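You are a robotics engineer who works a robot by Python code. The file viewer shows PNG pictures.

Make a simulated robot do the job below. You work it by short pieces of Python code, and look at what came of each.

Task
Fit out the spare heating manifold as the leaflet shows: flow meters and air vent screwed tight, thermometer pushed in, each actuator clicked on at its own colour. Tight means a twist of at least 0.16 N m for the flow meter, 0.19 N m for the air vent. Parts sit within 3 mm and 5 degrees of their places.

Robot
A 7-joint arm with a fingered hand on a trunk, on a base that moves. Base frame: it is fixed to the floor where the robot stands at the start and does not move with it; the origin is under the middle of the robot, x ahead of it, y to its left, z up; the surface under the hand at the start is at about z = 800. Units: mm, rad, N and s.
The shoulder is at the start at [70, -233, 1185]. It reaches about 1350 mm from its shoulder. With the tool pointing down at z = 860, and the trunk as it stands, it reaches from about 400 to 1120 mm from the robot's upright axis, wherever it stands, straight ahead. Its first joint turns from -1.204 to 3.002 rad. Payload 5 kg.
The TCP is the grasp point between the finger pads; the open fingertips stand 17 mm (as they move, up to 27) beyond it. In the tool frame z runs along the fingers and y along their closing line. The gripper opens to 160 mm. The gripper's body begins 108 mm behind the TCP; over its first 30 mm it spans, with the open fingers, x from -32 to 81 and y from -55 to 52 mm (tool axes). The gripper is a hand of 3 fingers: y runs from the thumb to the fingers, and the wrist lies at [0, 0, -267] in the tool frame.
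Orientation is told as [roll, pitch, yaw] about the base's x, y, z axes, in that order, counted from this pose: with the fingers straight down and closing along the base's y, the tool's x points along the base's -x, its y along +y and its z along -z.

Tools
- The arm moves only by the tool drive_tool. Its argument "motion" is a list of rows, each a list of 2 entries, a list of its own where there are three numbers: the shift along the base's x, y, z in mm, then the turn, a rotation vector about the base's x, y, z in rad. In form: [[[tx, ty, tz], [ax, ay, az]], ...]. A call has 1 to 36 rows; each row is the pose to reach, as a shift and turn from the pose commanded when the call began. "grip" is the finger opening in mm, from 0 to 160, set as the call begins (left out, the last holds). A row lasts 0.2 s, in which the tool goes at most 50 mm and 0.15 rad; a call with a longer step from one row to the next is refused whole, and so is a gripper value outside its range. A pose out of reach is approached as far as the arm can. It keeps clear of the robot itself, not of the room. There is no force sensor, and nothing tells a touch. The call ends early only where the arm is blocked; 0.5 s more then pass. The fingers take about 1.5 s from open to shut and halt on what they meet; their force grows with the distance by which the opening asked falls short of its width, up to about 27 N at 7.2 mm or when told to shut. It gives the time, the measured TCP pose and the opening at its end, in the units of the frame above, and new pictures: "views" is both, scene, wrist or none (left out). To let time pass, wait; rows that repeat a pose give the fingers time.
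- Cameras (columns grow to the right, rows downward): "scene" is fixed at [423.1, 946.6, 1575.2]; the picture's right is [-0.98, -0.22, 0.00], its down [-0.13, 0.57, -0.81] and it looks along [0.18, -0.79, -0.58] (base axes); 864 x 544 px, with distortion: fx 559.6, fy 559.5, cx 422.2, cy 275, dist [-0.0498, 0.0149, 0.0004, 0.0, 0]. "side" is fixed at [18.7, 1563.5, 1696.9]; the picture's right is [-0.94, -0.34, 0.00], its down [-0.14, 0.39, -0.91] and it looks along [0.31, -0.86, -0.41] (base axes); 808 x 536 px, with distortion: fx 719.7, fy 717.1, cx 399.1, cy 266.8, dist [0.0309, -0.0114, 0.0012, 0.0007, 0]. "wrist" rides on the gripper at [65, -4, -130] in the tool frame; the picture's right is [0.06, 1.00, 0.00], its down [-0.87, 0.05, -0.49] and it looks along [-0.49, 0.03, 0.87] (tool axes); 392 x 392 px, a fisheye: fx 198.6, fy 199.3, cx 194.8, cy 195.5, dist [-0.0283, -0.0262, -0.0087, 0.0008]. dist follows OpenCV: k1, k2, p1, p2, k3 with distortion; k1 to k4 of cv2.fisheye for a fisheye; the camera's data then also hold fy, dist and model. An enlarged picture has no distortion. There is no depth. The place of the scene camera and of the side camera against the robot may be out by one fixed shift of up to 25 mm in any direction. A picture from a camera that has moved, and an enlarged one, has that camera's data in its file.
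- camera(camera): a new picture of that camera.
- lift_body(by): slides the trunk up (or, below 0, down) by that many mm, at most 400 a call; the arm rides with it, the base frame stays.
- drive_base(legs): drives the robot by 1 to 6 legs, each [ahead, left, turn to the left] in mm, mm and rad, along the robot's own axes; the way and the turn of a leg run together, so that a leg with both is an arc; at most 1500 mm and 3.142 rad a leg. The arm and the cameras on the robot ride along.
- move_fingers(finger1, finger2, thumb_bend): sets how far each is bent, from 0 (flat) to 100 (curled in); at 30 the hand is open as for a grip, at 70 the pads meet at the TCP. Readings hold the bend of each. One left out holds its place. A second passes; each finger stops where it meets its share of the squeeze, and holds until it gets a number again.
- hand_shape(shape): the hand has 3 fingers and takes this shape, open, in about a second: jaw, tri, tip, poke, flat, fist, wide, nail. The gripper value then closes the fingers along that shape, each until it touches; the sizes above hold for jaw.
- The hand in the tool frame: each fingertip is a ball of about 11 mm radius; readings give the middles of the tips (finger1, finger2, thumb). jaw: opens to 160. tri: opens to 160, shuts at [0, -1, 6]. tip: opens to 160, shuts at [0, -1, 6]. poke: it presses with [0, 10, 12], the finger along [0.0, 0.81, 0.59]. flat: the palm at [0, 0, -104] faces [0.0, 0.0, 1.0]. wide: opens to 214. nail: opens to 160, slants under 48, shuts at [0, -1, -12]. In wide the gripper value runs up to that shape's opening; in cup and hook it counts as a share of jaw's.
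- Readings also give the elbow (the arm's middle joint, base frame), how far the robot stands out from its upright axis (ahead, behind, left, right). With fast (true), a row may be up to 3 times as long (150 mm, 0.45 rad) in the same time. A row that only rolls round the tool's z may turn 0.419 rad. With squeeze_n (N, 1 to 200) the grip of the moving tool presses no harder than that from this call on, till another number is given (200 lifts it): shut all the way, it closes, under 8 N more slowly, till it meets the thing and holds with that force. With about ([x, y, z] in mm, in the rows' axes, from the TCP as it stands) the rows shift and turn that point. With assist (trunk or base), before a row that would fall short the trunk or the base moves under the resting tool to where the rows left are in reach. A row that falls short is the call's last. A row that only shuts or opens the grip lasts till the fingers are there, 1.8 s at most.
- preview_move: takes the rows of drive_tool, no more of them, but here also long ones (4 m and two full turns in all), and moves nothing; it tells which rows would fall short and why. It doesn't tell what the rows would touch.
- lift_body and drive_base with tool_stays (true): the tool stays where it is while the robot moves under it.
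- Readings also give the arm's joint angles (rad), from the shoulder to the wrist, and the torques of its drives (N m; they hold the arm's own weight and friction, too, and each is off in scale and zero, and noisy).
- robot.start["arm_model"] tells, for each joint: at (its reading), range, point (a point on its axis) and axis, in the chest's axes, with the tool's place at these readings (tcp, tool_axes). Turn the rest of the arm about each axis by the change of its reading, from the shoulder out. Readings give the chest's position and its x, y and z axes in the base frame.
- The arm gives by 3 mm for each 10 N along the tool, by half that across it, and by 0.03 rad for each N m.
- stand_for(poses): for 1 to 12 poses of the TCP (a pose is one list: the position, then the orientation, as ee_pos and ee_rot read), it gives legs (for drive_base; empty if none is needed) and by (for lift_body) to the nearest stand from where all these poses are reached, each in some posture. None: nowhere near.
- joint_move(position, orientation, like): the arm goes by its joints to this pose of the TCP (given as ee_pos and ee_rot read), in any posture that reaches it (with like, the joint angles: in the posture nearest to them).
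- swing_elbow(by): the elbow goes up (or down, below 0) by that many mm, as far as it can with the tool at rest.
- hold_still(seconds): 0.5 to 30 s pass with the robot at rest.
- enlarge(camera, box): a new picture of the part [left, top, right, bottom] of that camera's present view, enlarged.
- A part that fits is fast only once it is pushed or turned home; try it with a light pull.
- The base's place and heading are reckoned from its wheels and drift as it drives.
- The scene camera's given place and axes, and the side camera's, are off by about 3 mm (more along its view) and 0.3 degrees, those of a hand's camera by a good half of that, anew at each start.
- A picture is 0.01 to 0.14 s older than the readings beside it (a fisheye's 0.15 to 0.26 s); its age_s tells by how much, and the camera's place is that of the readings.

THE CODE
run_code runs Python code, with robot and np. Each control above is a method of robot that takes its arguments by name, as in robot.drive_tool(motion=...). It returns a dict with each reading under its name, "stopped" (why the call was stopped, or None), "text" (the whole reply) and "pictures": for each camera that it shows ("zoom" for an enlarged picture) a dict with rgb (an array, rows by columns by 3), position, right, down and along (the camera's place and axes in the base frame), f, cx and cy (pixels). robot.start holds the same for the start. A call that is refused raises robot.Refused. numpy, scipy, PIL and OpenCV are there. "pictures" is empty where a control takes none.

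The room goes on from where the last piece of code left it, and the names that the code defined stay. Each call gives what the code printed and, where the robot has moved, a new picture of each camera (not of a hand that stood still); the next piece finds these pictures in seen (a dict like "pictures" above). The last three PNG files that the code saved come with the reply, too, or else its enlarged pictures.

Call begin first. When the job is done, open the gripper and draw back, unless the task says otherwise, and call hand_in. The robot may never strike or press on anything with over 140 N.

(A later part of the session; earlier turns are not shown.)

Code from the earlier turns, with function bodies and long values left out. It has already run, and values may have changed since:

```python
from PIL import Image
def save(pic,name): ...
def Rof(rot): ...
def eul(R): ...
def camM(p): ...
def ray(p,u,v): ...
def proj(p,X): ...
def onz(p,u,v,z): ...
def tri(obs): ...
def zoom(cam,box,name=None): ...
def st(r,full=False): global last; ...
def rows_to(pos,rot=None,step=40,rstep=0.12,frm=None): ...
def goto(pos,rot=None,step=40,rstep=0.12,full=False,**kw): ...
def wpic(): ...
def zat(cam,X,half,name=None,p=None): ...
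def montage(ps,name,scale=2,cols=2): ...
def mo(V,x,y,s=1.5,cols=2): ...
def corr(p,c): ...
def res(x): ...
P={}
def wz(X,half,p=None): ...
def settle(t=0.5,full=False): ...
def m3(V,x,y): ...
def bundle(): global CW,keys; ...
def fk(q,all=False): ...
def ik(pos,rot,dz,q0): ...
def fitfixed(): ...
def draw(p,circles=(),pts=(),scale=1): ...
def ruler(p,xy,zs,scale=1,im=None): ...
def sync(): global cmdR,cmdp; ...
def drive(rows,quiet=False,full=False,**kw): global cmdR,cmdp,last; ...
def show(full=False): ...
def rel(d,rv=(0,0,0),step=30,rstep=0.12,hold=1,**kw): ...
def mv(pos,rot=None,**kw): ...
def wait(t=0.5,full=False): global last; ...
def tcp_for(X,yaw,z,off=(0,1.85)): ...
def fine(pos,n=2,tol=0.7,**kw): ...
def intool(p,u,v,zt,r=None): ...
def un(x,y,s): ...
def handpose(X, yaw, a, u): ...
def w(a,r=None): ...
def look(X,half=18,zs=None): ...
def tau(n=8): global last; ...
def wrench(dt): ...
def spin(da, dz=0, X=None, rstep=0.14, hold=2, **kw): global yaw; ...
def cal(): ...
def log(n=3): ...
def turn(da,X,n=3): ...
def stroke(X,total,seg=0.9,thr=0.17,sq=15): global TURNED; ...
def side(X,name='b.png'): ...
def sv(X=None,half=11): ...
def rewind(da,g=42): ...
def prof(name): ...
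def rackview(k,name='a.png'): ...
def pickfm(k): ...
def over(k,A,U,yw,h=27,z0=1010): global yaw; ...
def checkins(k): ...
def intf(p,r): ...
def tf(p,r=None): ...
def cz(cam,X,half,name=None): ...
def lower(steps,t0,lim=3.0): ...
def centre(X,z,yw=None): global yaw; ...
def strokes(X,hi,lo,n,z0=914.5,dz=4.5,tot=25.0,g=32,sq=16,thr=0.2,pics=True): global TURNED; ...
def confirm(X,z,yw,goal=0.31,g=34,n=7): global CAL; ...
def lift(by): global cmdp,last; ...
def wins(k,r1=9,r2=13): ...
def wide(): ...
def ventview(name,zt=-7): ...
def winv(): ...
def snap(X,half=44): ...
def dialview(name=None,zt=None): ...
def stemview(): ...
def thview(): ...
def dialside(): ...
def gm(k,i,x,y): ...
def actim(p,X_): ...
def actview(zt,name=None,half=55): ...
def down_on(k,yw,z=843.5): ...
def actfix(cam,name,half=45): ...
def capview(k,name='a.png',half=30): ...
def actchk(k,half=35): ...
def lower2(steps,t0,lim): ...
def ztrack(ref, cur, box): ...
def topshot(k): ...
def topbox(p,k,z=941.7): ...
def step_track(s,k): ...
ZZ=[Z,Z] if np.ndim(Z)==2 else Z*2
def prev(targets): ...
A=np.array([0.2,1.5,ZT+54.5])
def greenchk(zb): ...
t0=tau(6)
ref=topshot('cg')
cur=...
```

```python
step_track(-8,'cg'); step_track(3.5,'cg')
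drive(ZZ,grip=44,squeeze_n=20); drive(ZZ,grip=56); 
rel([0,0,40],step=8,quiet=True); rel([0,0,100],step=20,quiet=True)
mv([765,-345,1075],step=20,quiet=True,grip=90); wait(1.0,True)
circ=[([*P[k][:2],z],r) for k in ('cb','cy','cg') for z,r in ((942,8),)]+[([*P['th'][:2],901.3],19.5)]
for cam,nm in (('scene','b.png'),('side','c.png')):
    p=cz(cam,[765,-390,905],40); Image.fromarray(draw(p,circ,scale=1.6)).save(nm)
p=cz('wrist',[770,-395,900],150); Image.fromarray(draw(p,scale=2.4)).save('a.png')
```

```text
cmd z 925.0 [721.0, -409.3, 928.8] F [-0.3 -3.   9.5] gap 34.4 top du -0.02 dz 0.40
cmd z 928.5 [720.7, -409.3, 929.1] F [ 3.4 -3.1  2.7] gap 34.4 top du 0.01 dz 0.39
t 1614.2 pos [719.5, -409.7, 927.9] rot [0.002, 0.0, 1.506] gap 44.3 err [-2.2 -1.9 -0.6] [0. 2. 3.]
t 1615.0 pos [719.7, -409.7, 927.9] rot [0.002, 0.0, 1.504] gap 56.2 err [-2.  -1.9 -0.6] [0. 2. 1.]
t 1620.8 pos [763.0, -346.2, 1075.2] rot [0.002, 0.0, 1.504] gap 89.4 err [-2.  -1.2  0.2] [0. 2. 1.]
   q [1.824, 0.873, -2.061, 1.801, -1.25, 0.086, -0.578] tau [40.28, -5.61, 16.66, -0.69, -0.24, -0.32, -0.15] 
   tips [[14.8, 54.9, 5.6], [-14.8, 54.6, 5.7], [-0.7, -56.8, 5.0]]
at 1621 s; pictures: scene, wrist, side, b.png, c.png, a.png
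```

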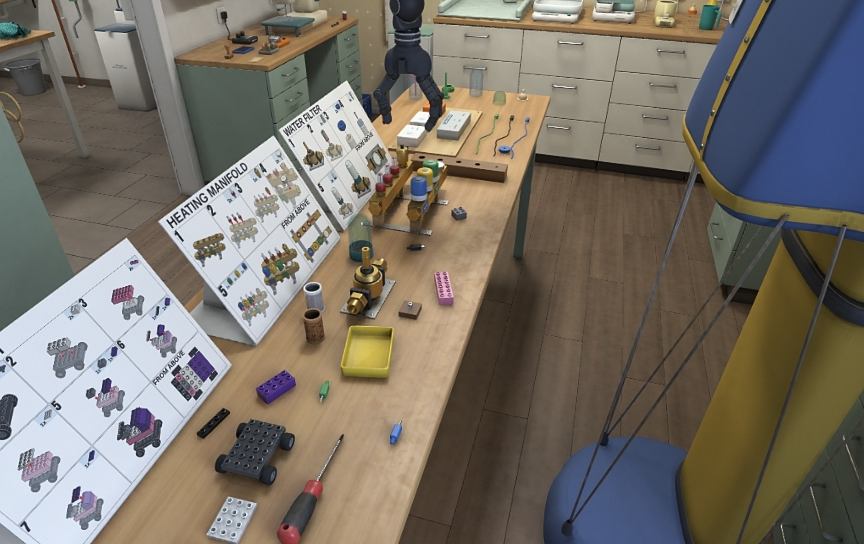

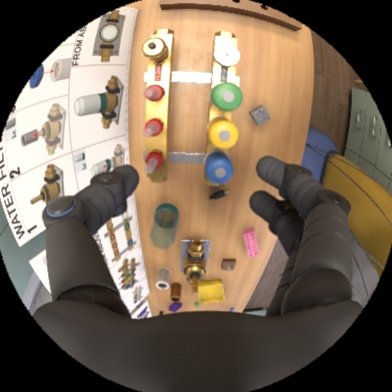

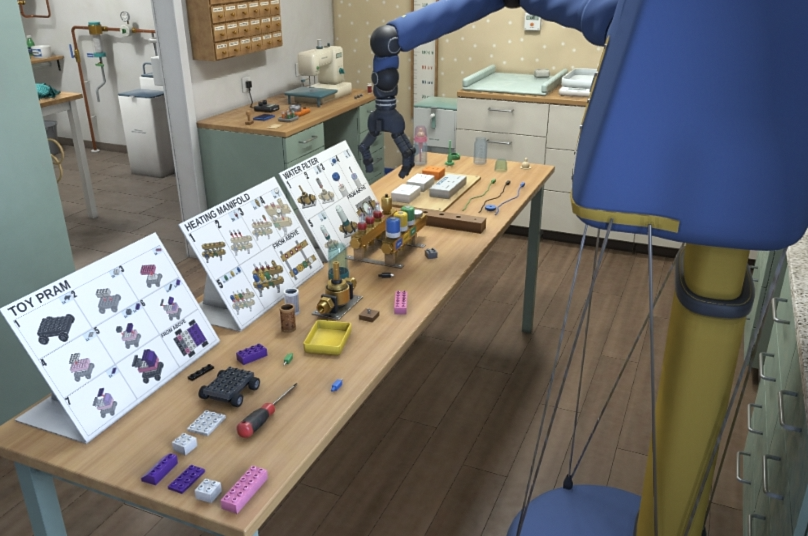

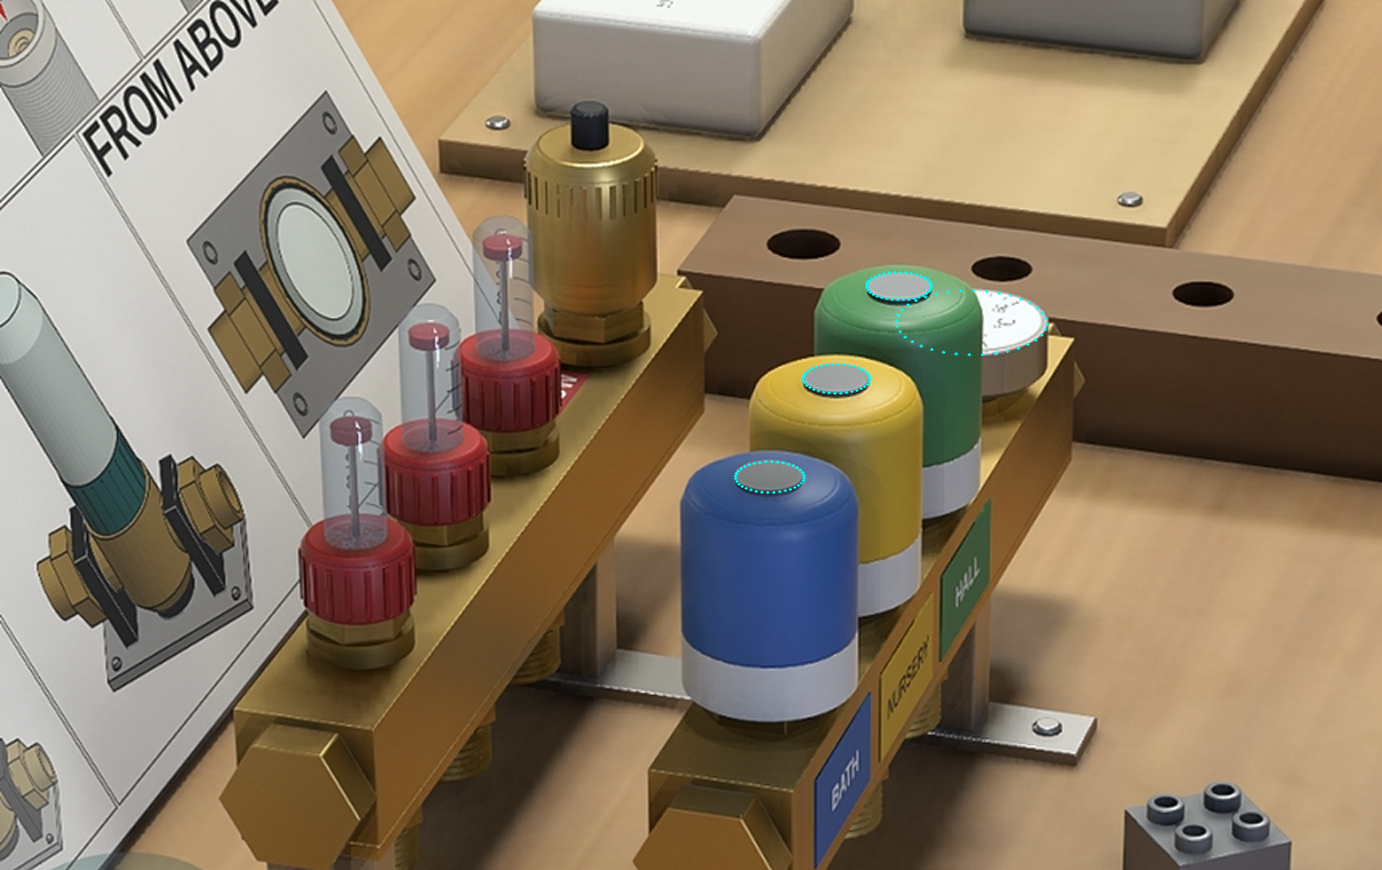

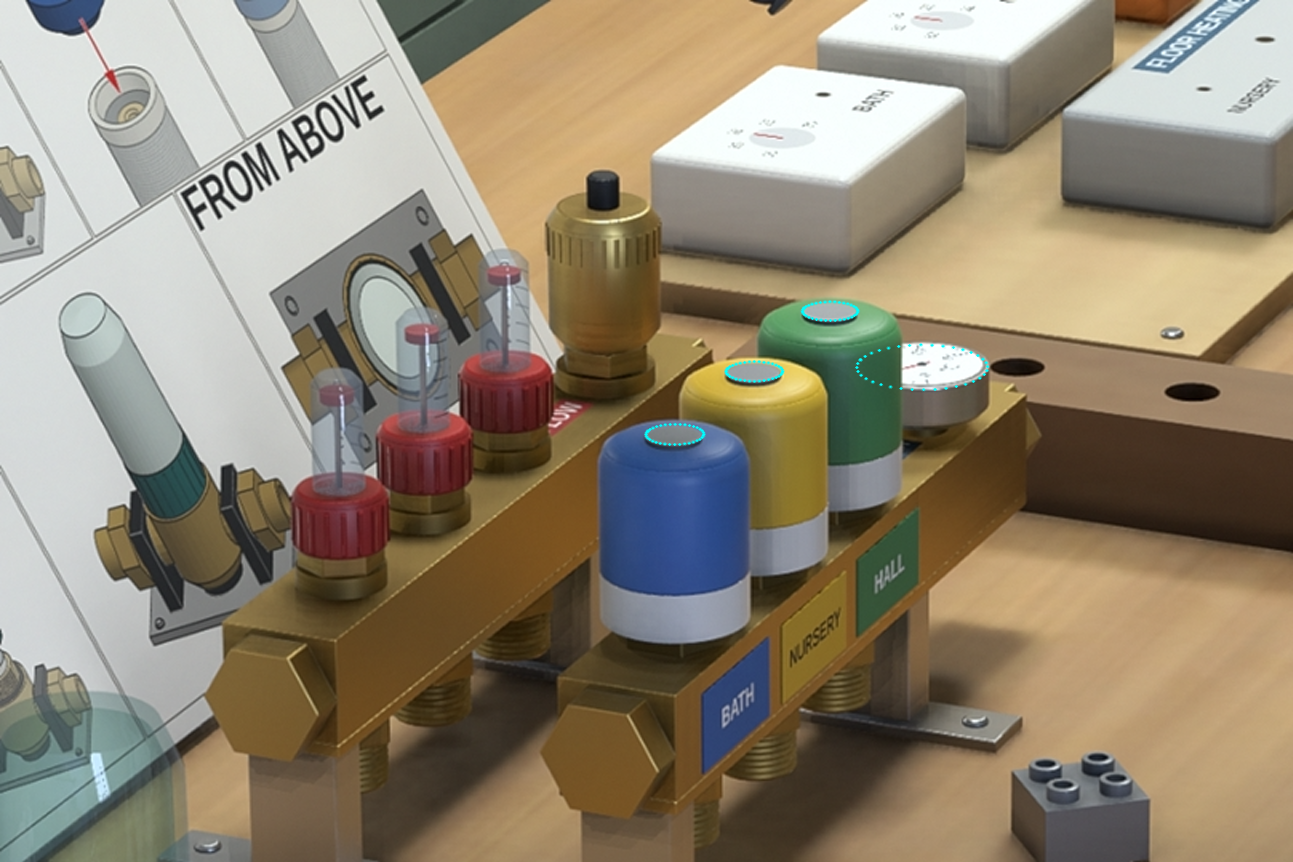

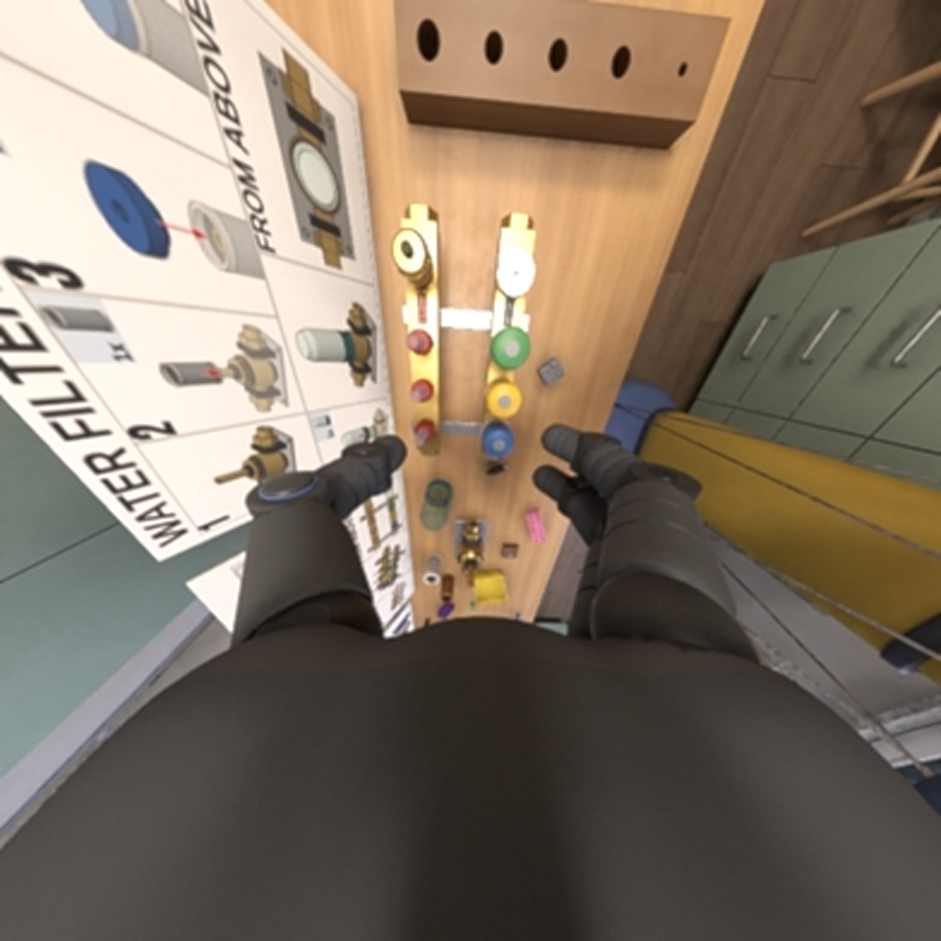

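```python
mv([600,-260,1110],step=25,quiet=True,grip=120); wait(2.0,True)
s0=robot.start['pictures']['scene']['rgb']; s1=robot.camera(camera='scene')['pictures']['scene']['rgb']
crop=lambda a:a[40:544,100:600]
montage([crop(s0),crop(s1)],'a.png',scale=1.8)
z=robot.enlarge(camera='scene',box=[150,130,350,350])['pictures']['zoom']; Image.fromarray(z['rgb']).resize((z['rgb'].shape[1]*2,z['rgb'].shape[0]*2),Image.LANCZOS).save('b.png')
p=cz('wrist',[770,-395,900],55); Image.fromarray(draw(p,scale=2.4)).save('c.png')
```

```text
t 1625.1 pos [600.0, -261.0, 1110.2] rot [0.002, 0.0, 1.504] gap 116.4 err [ 0.  -1.   0.2] [0. 2. 1.]
   q [1.932, 0.888, -2.086, 2.243, -1.257, 0.035, -0.18] tau [33.73, -6.6, 14.83, 0.21, -0.32, -0.31, 0.06] 
   tips [[14.8, 69.5, 5.7], [-15.0, 69.7, 6.2], [-0.2, -71.7, 4.9]]
at 1625 s; pictures: scene, wrist, side, a.png, b.png, c.png
```

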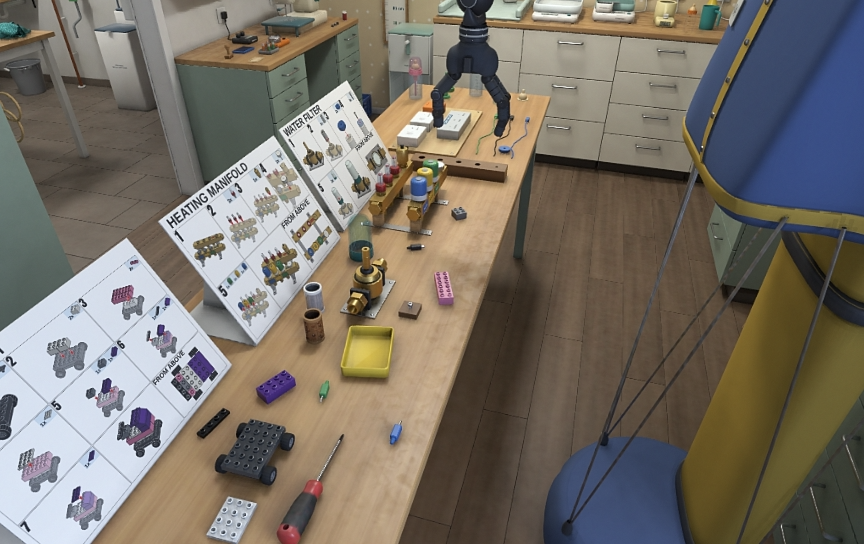

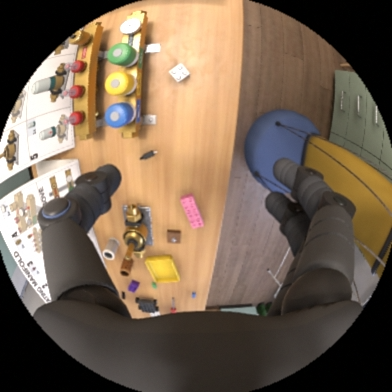

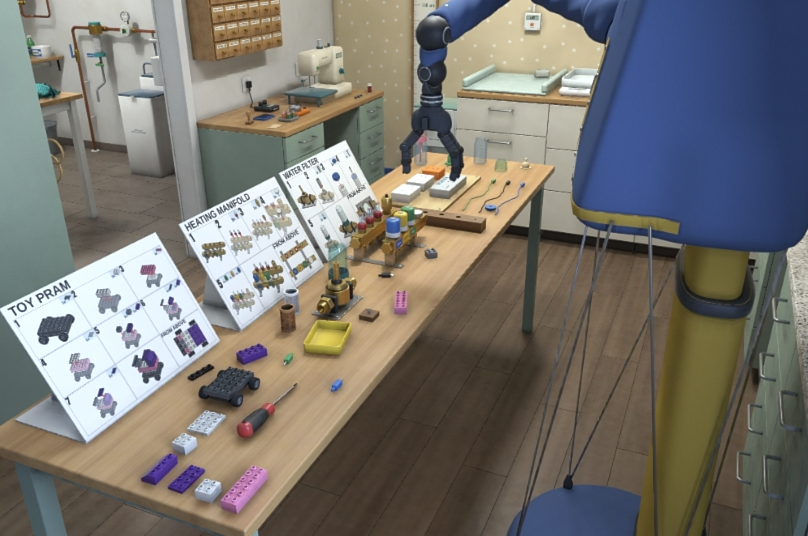

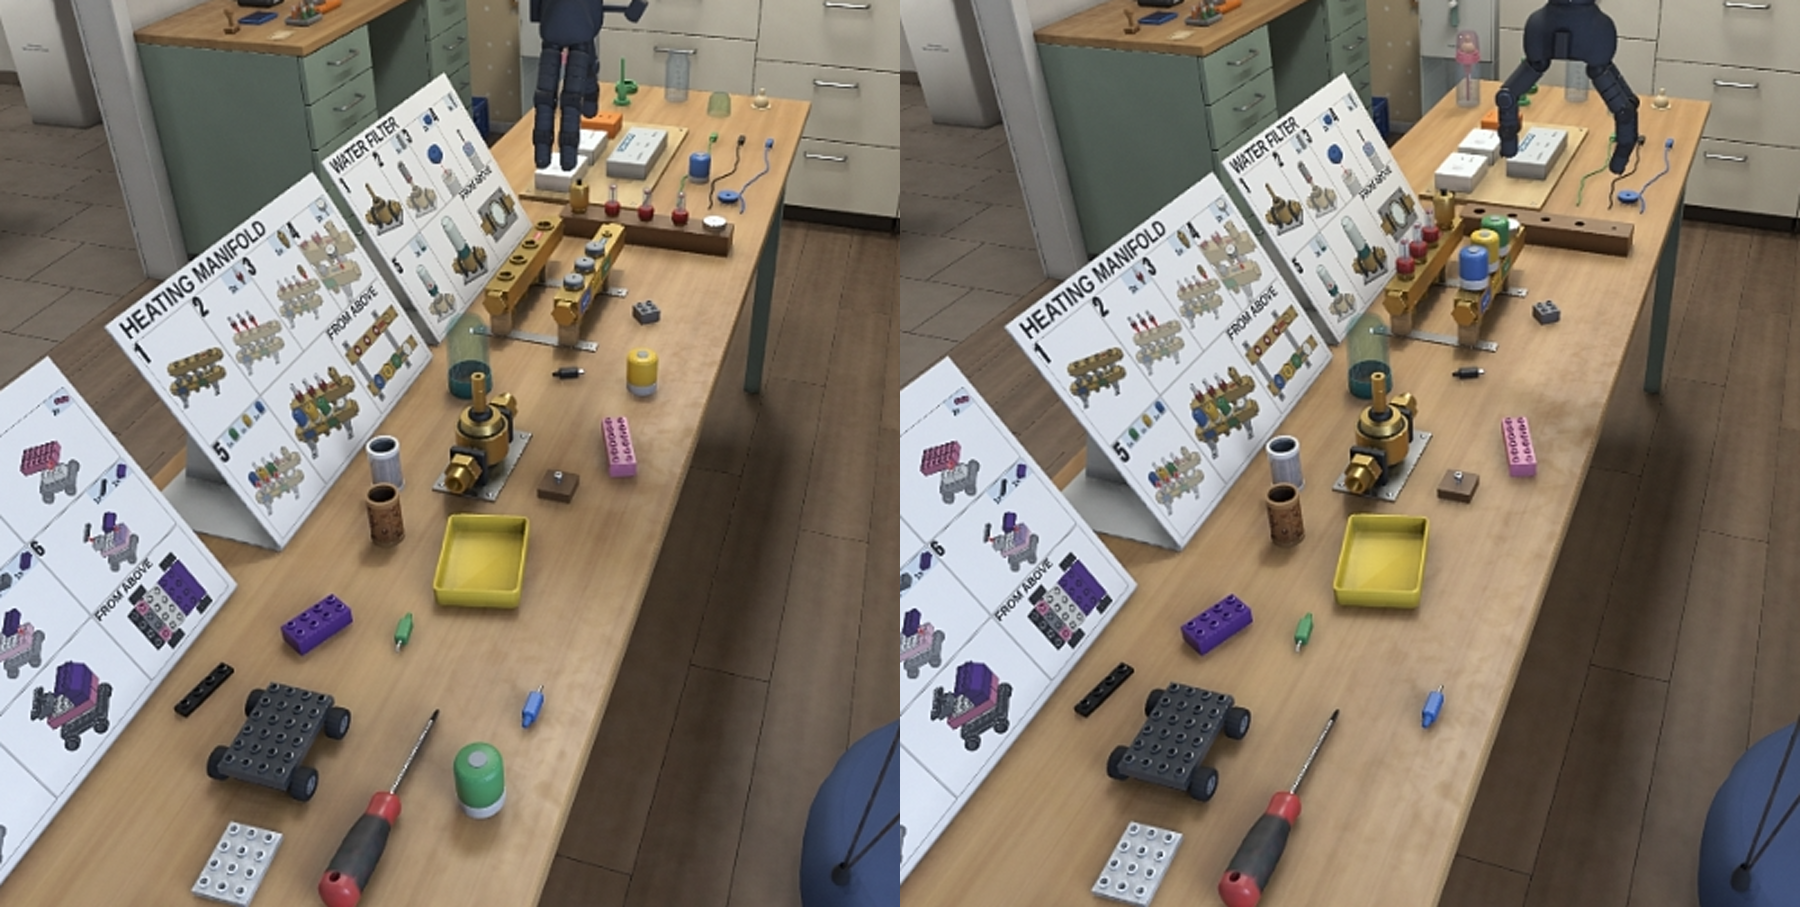

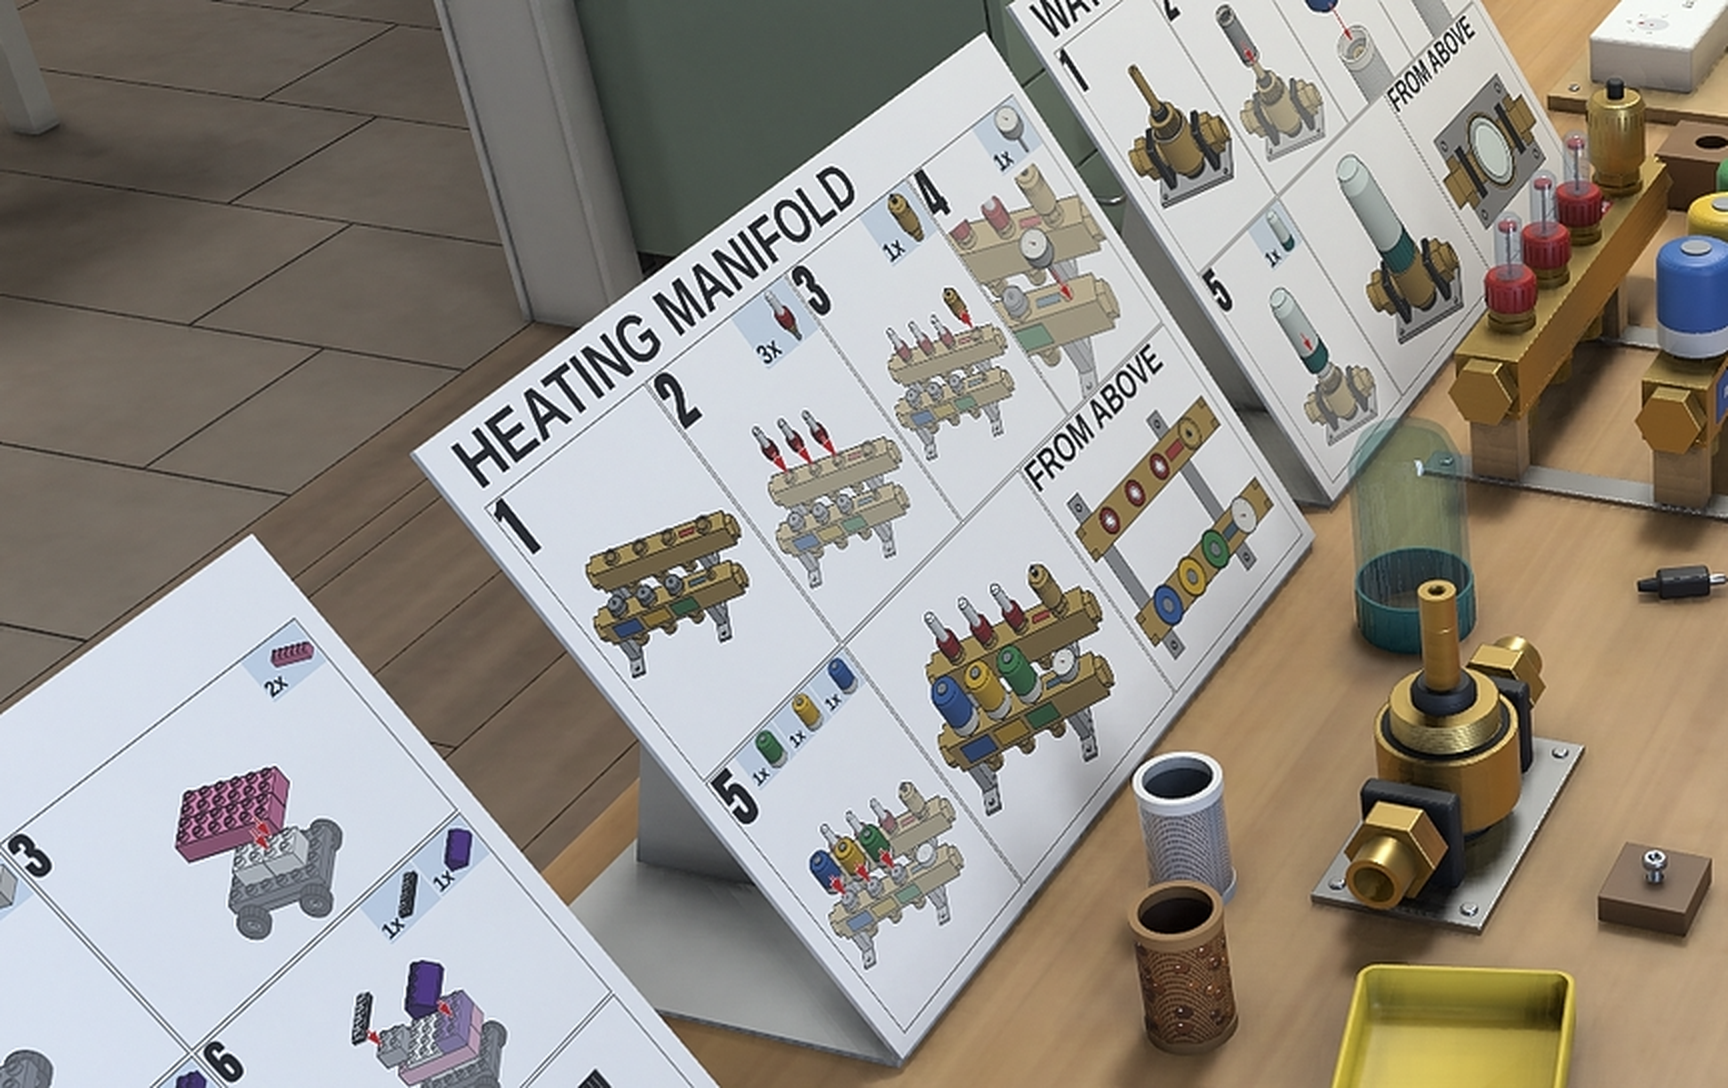

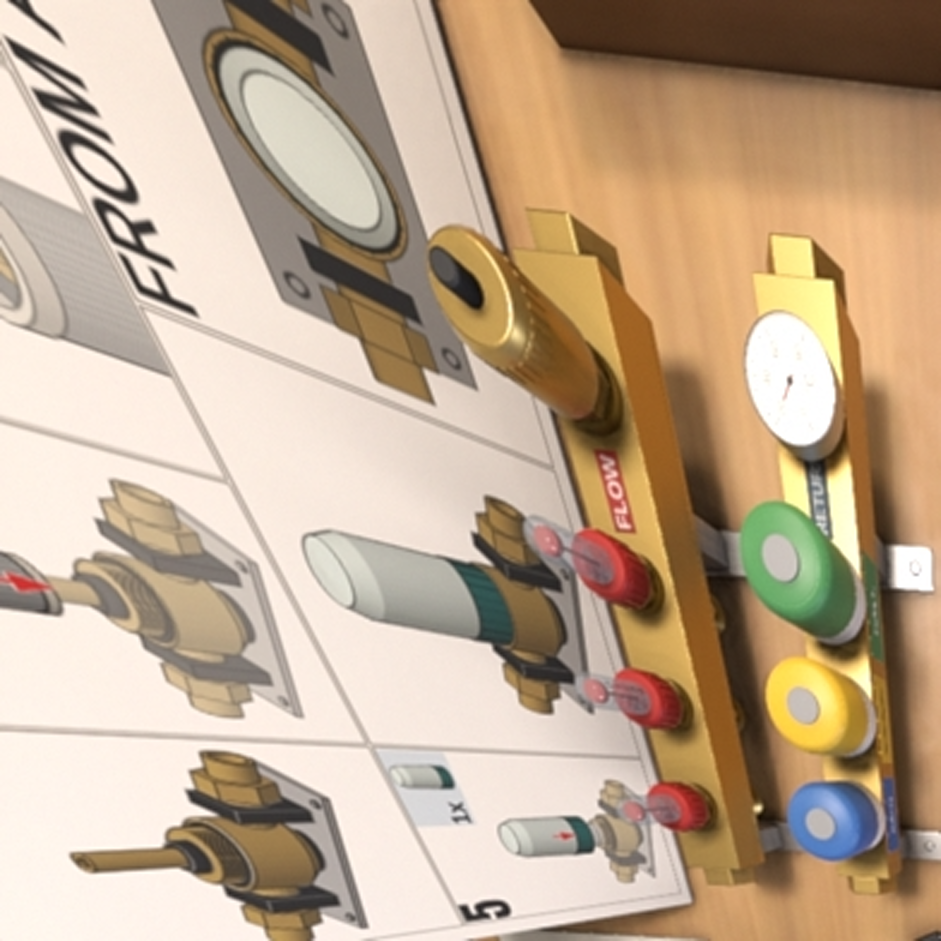

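Request:
hand_in()

```text
Handed in.
```

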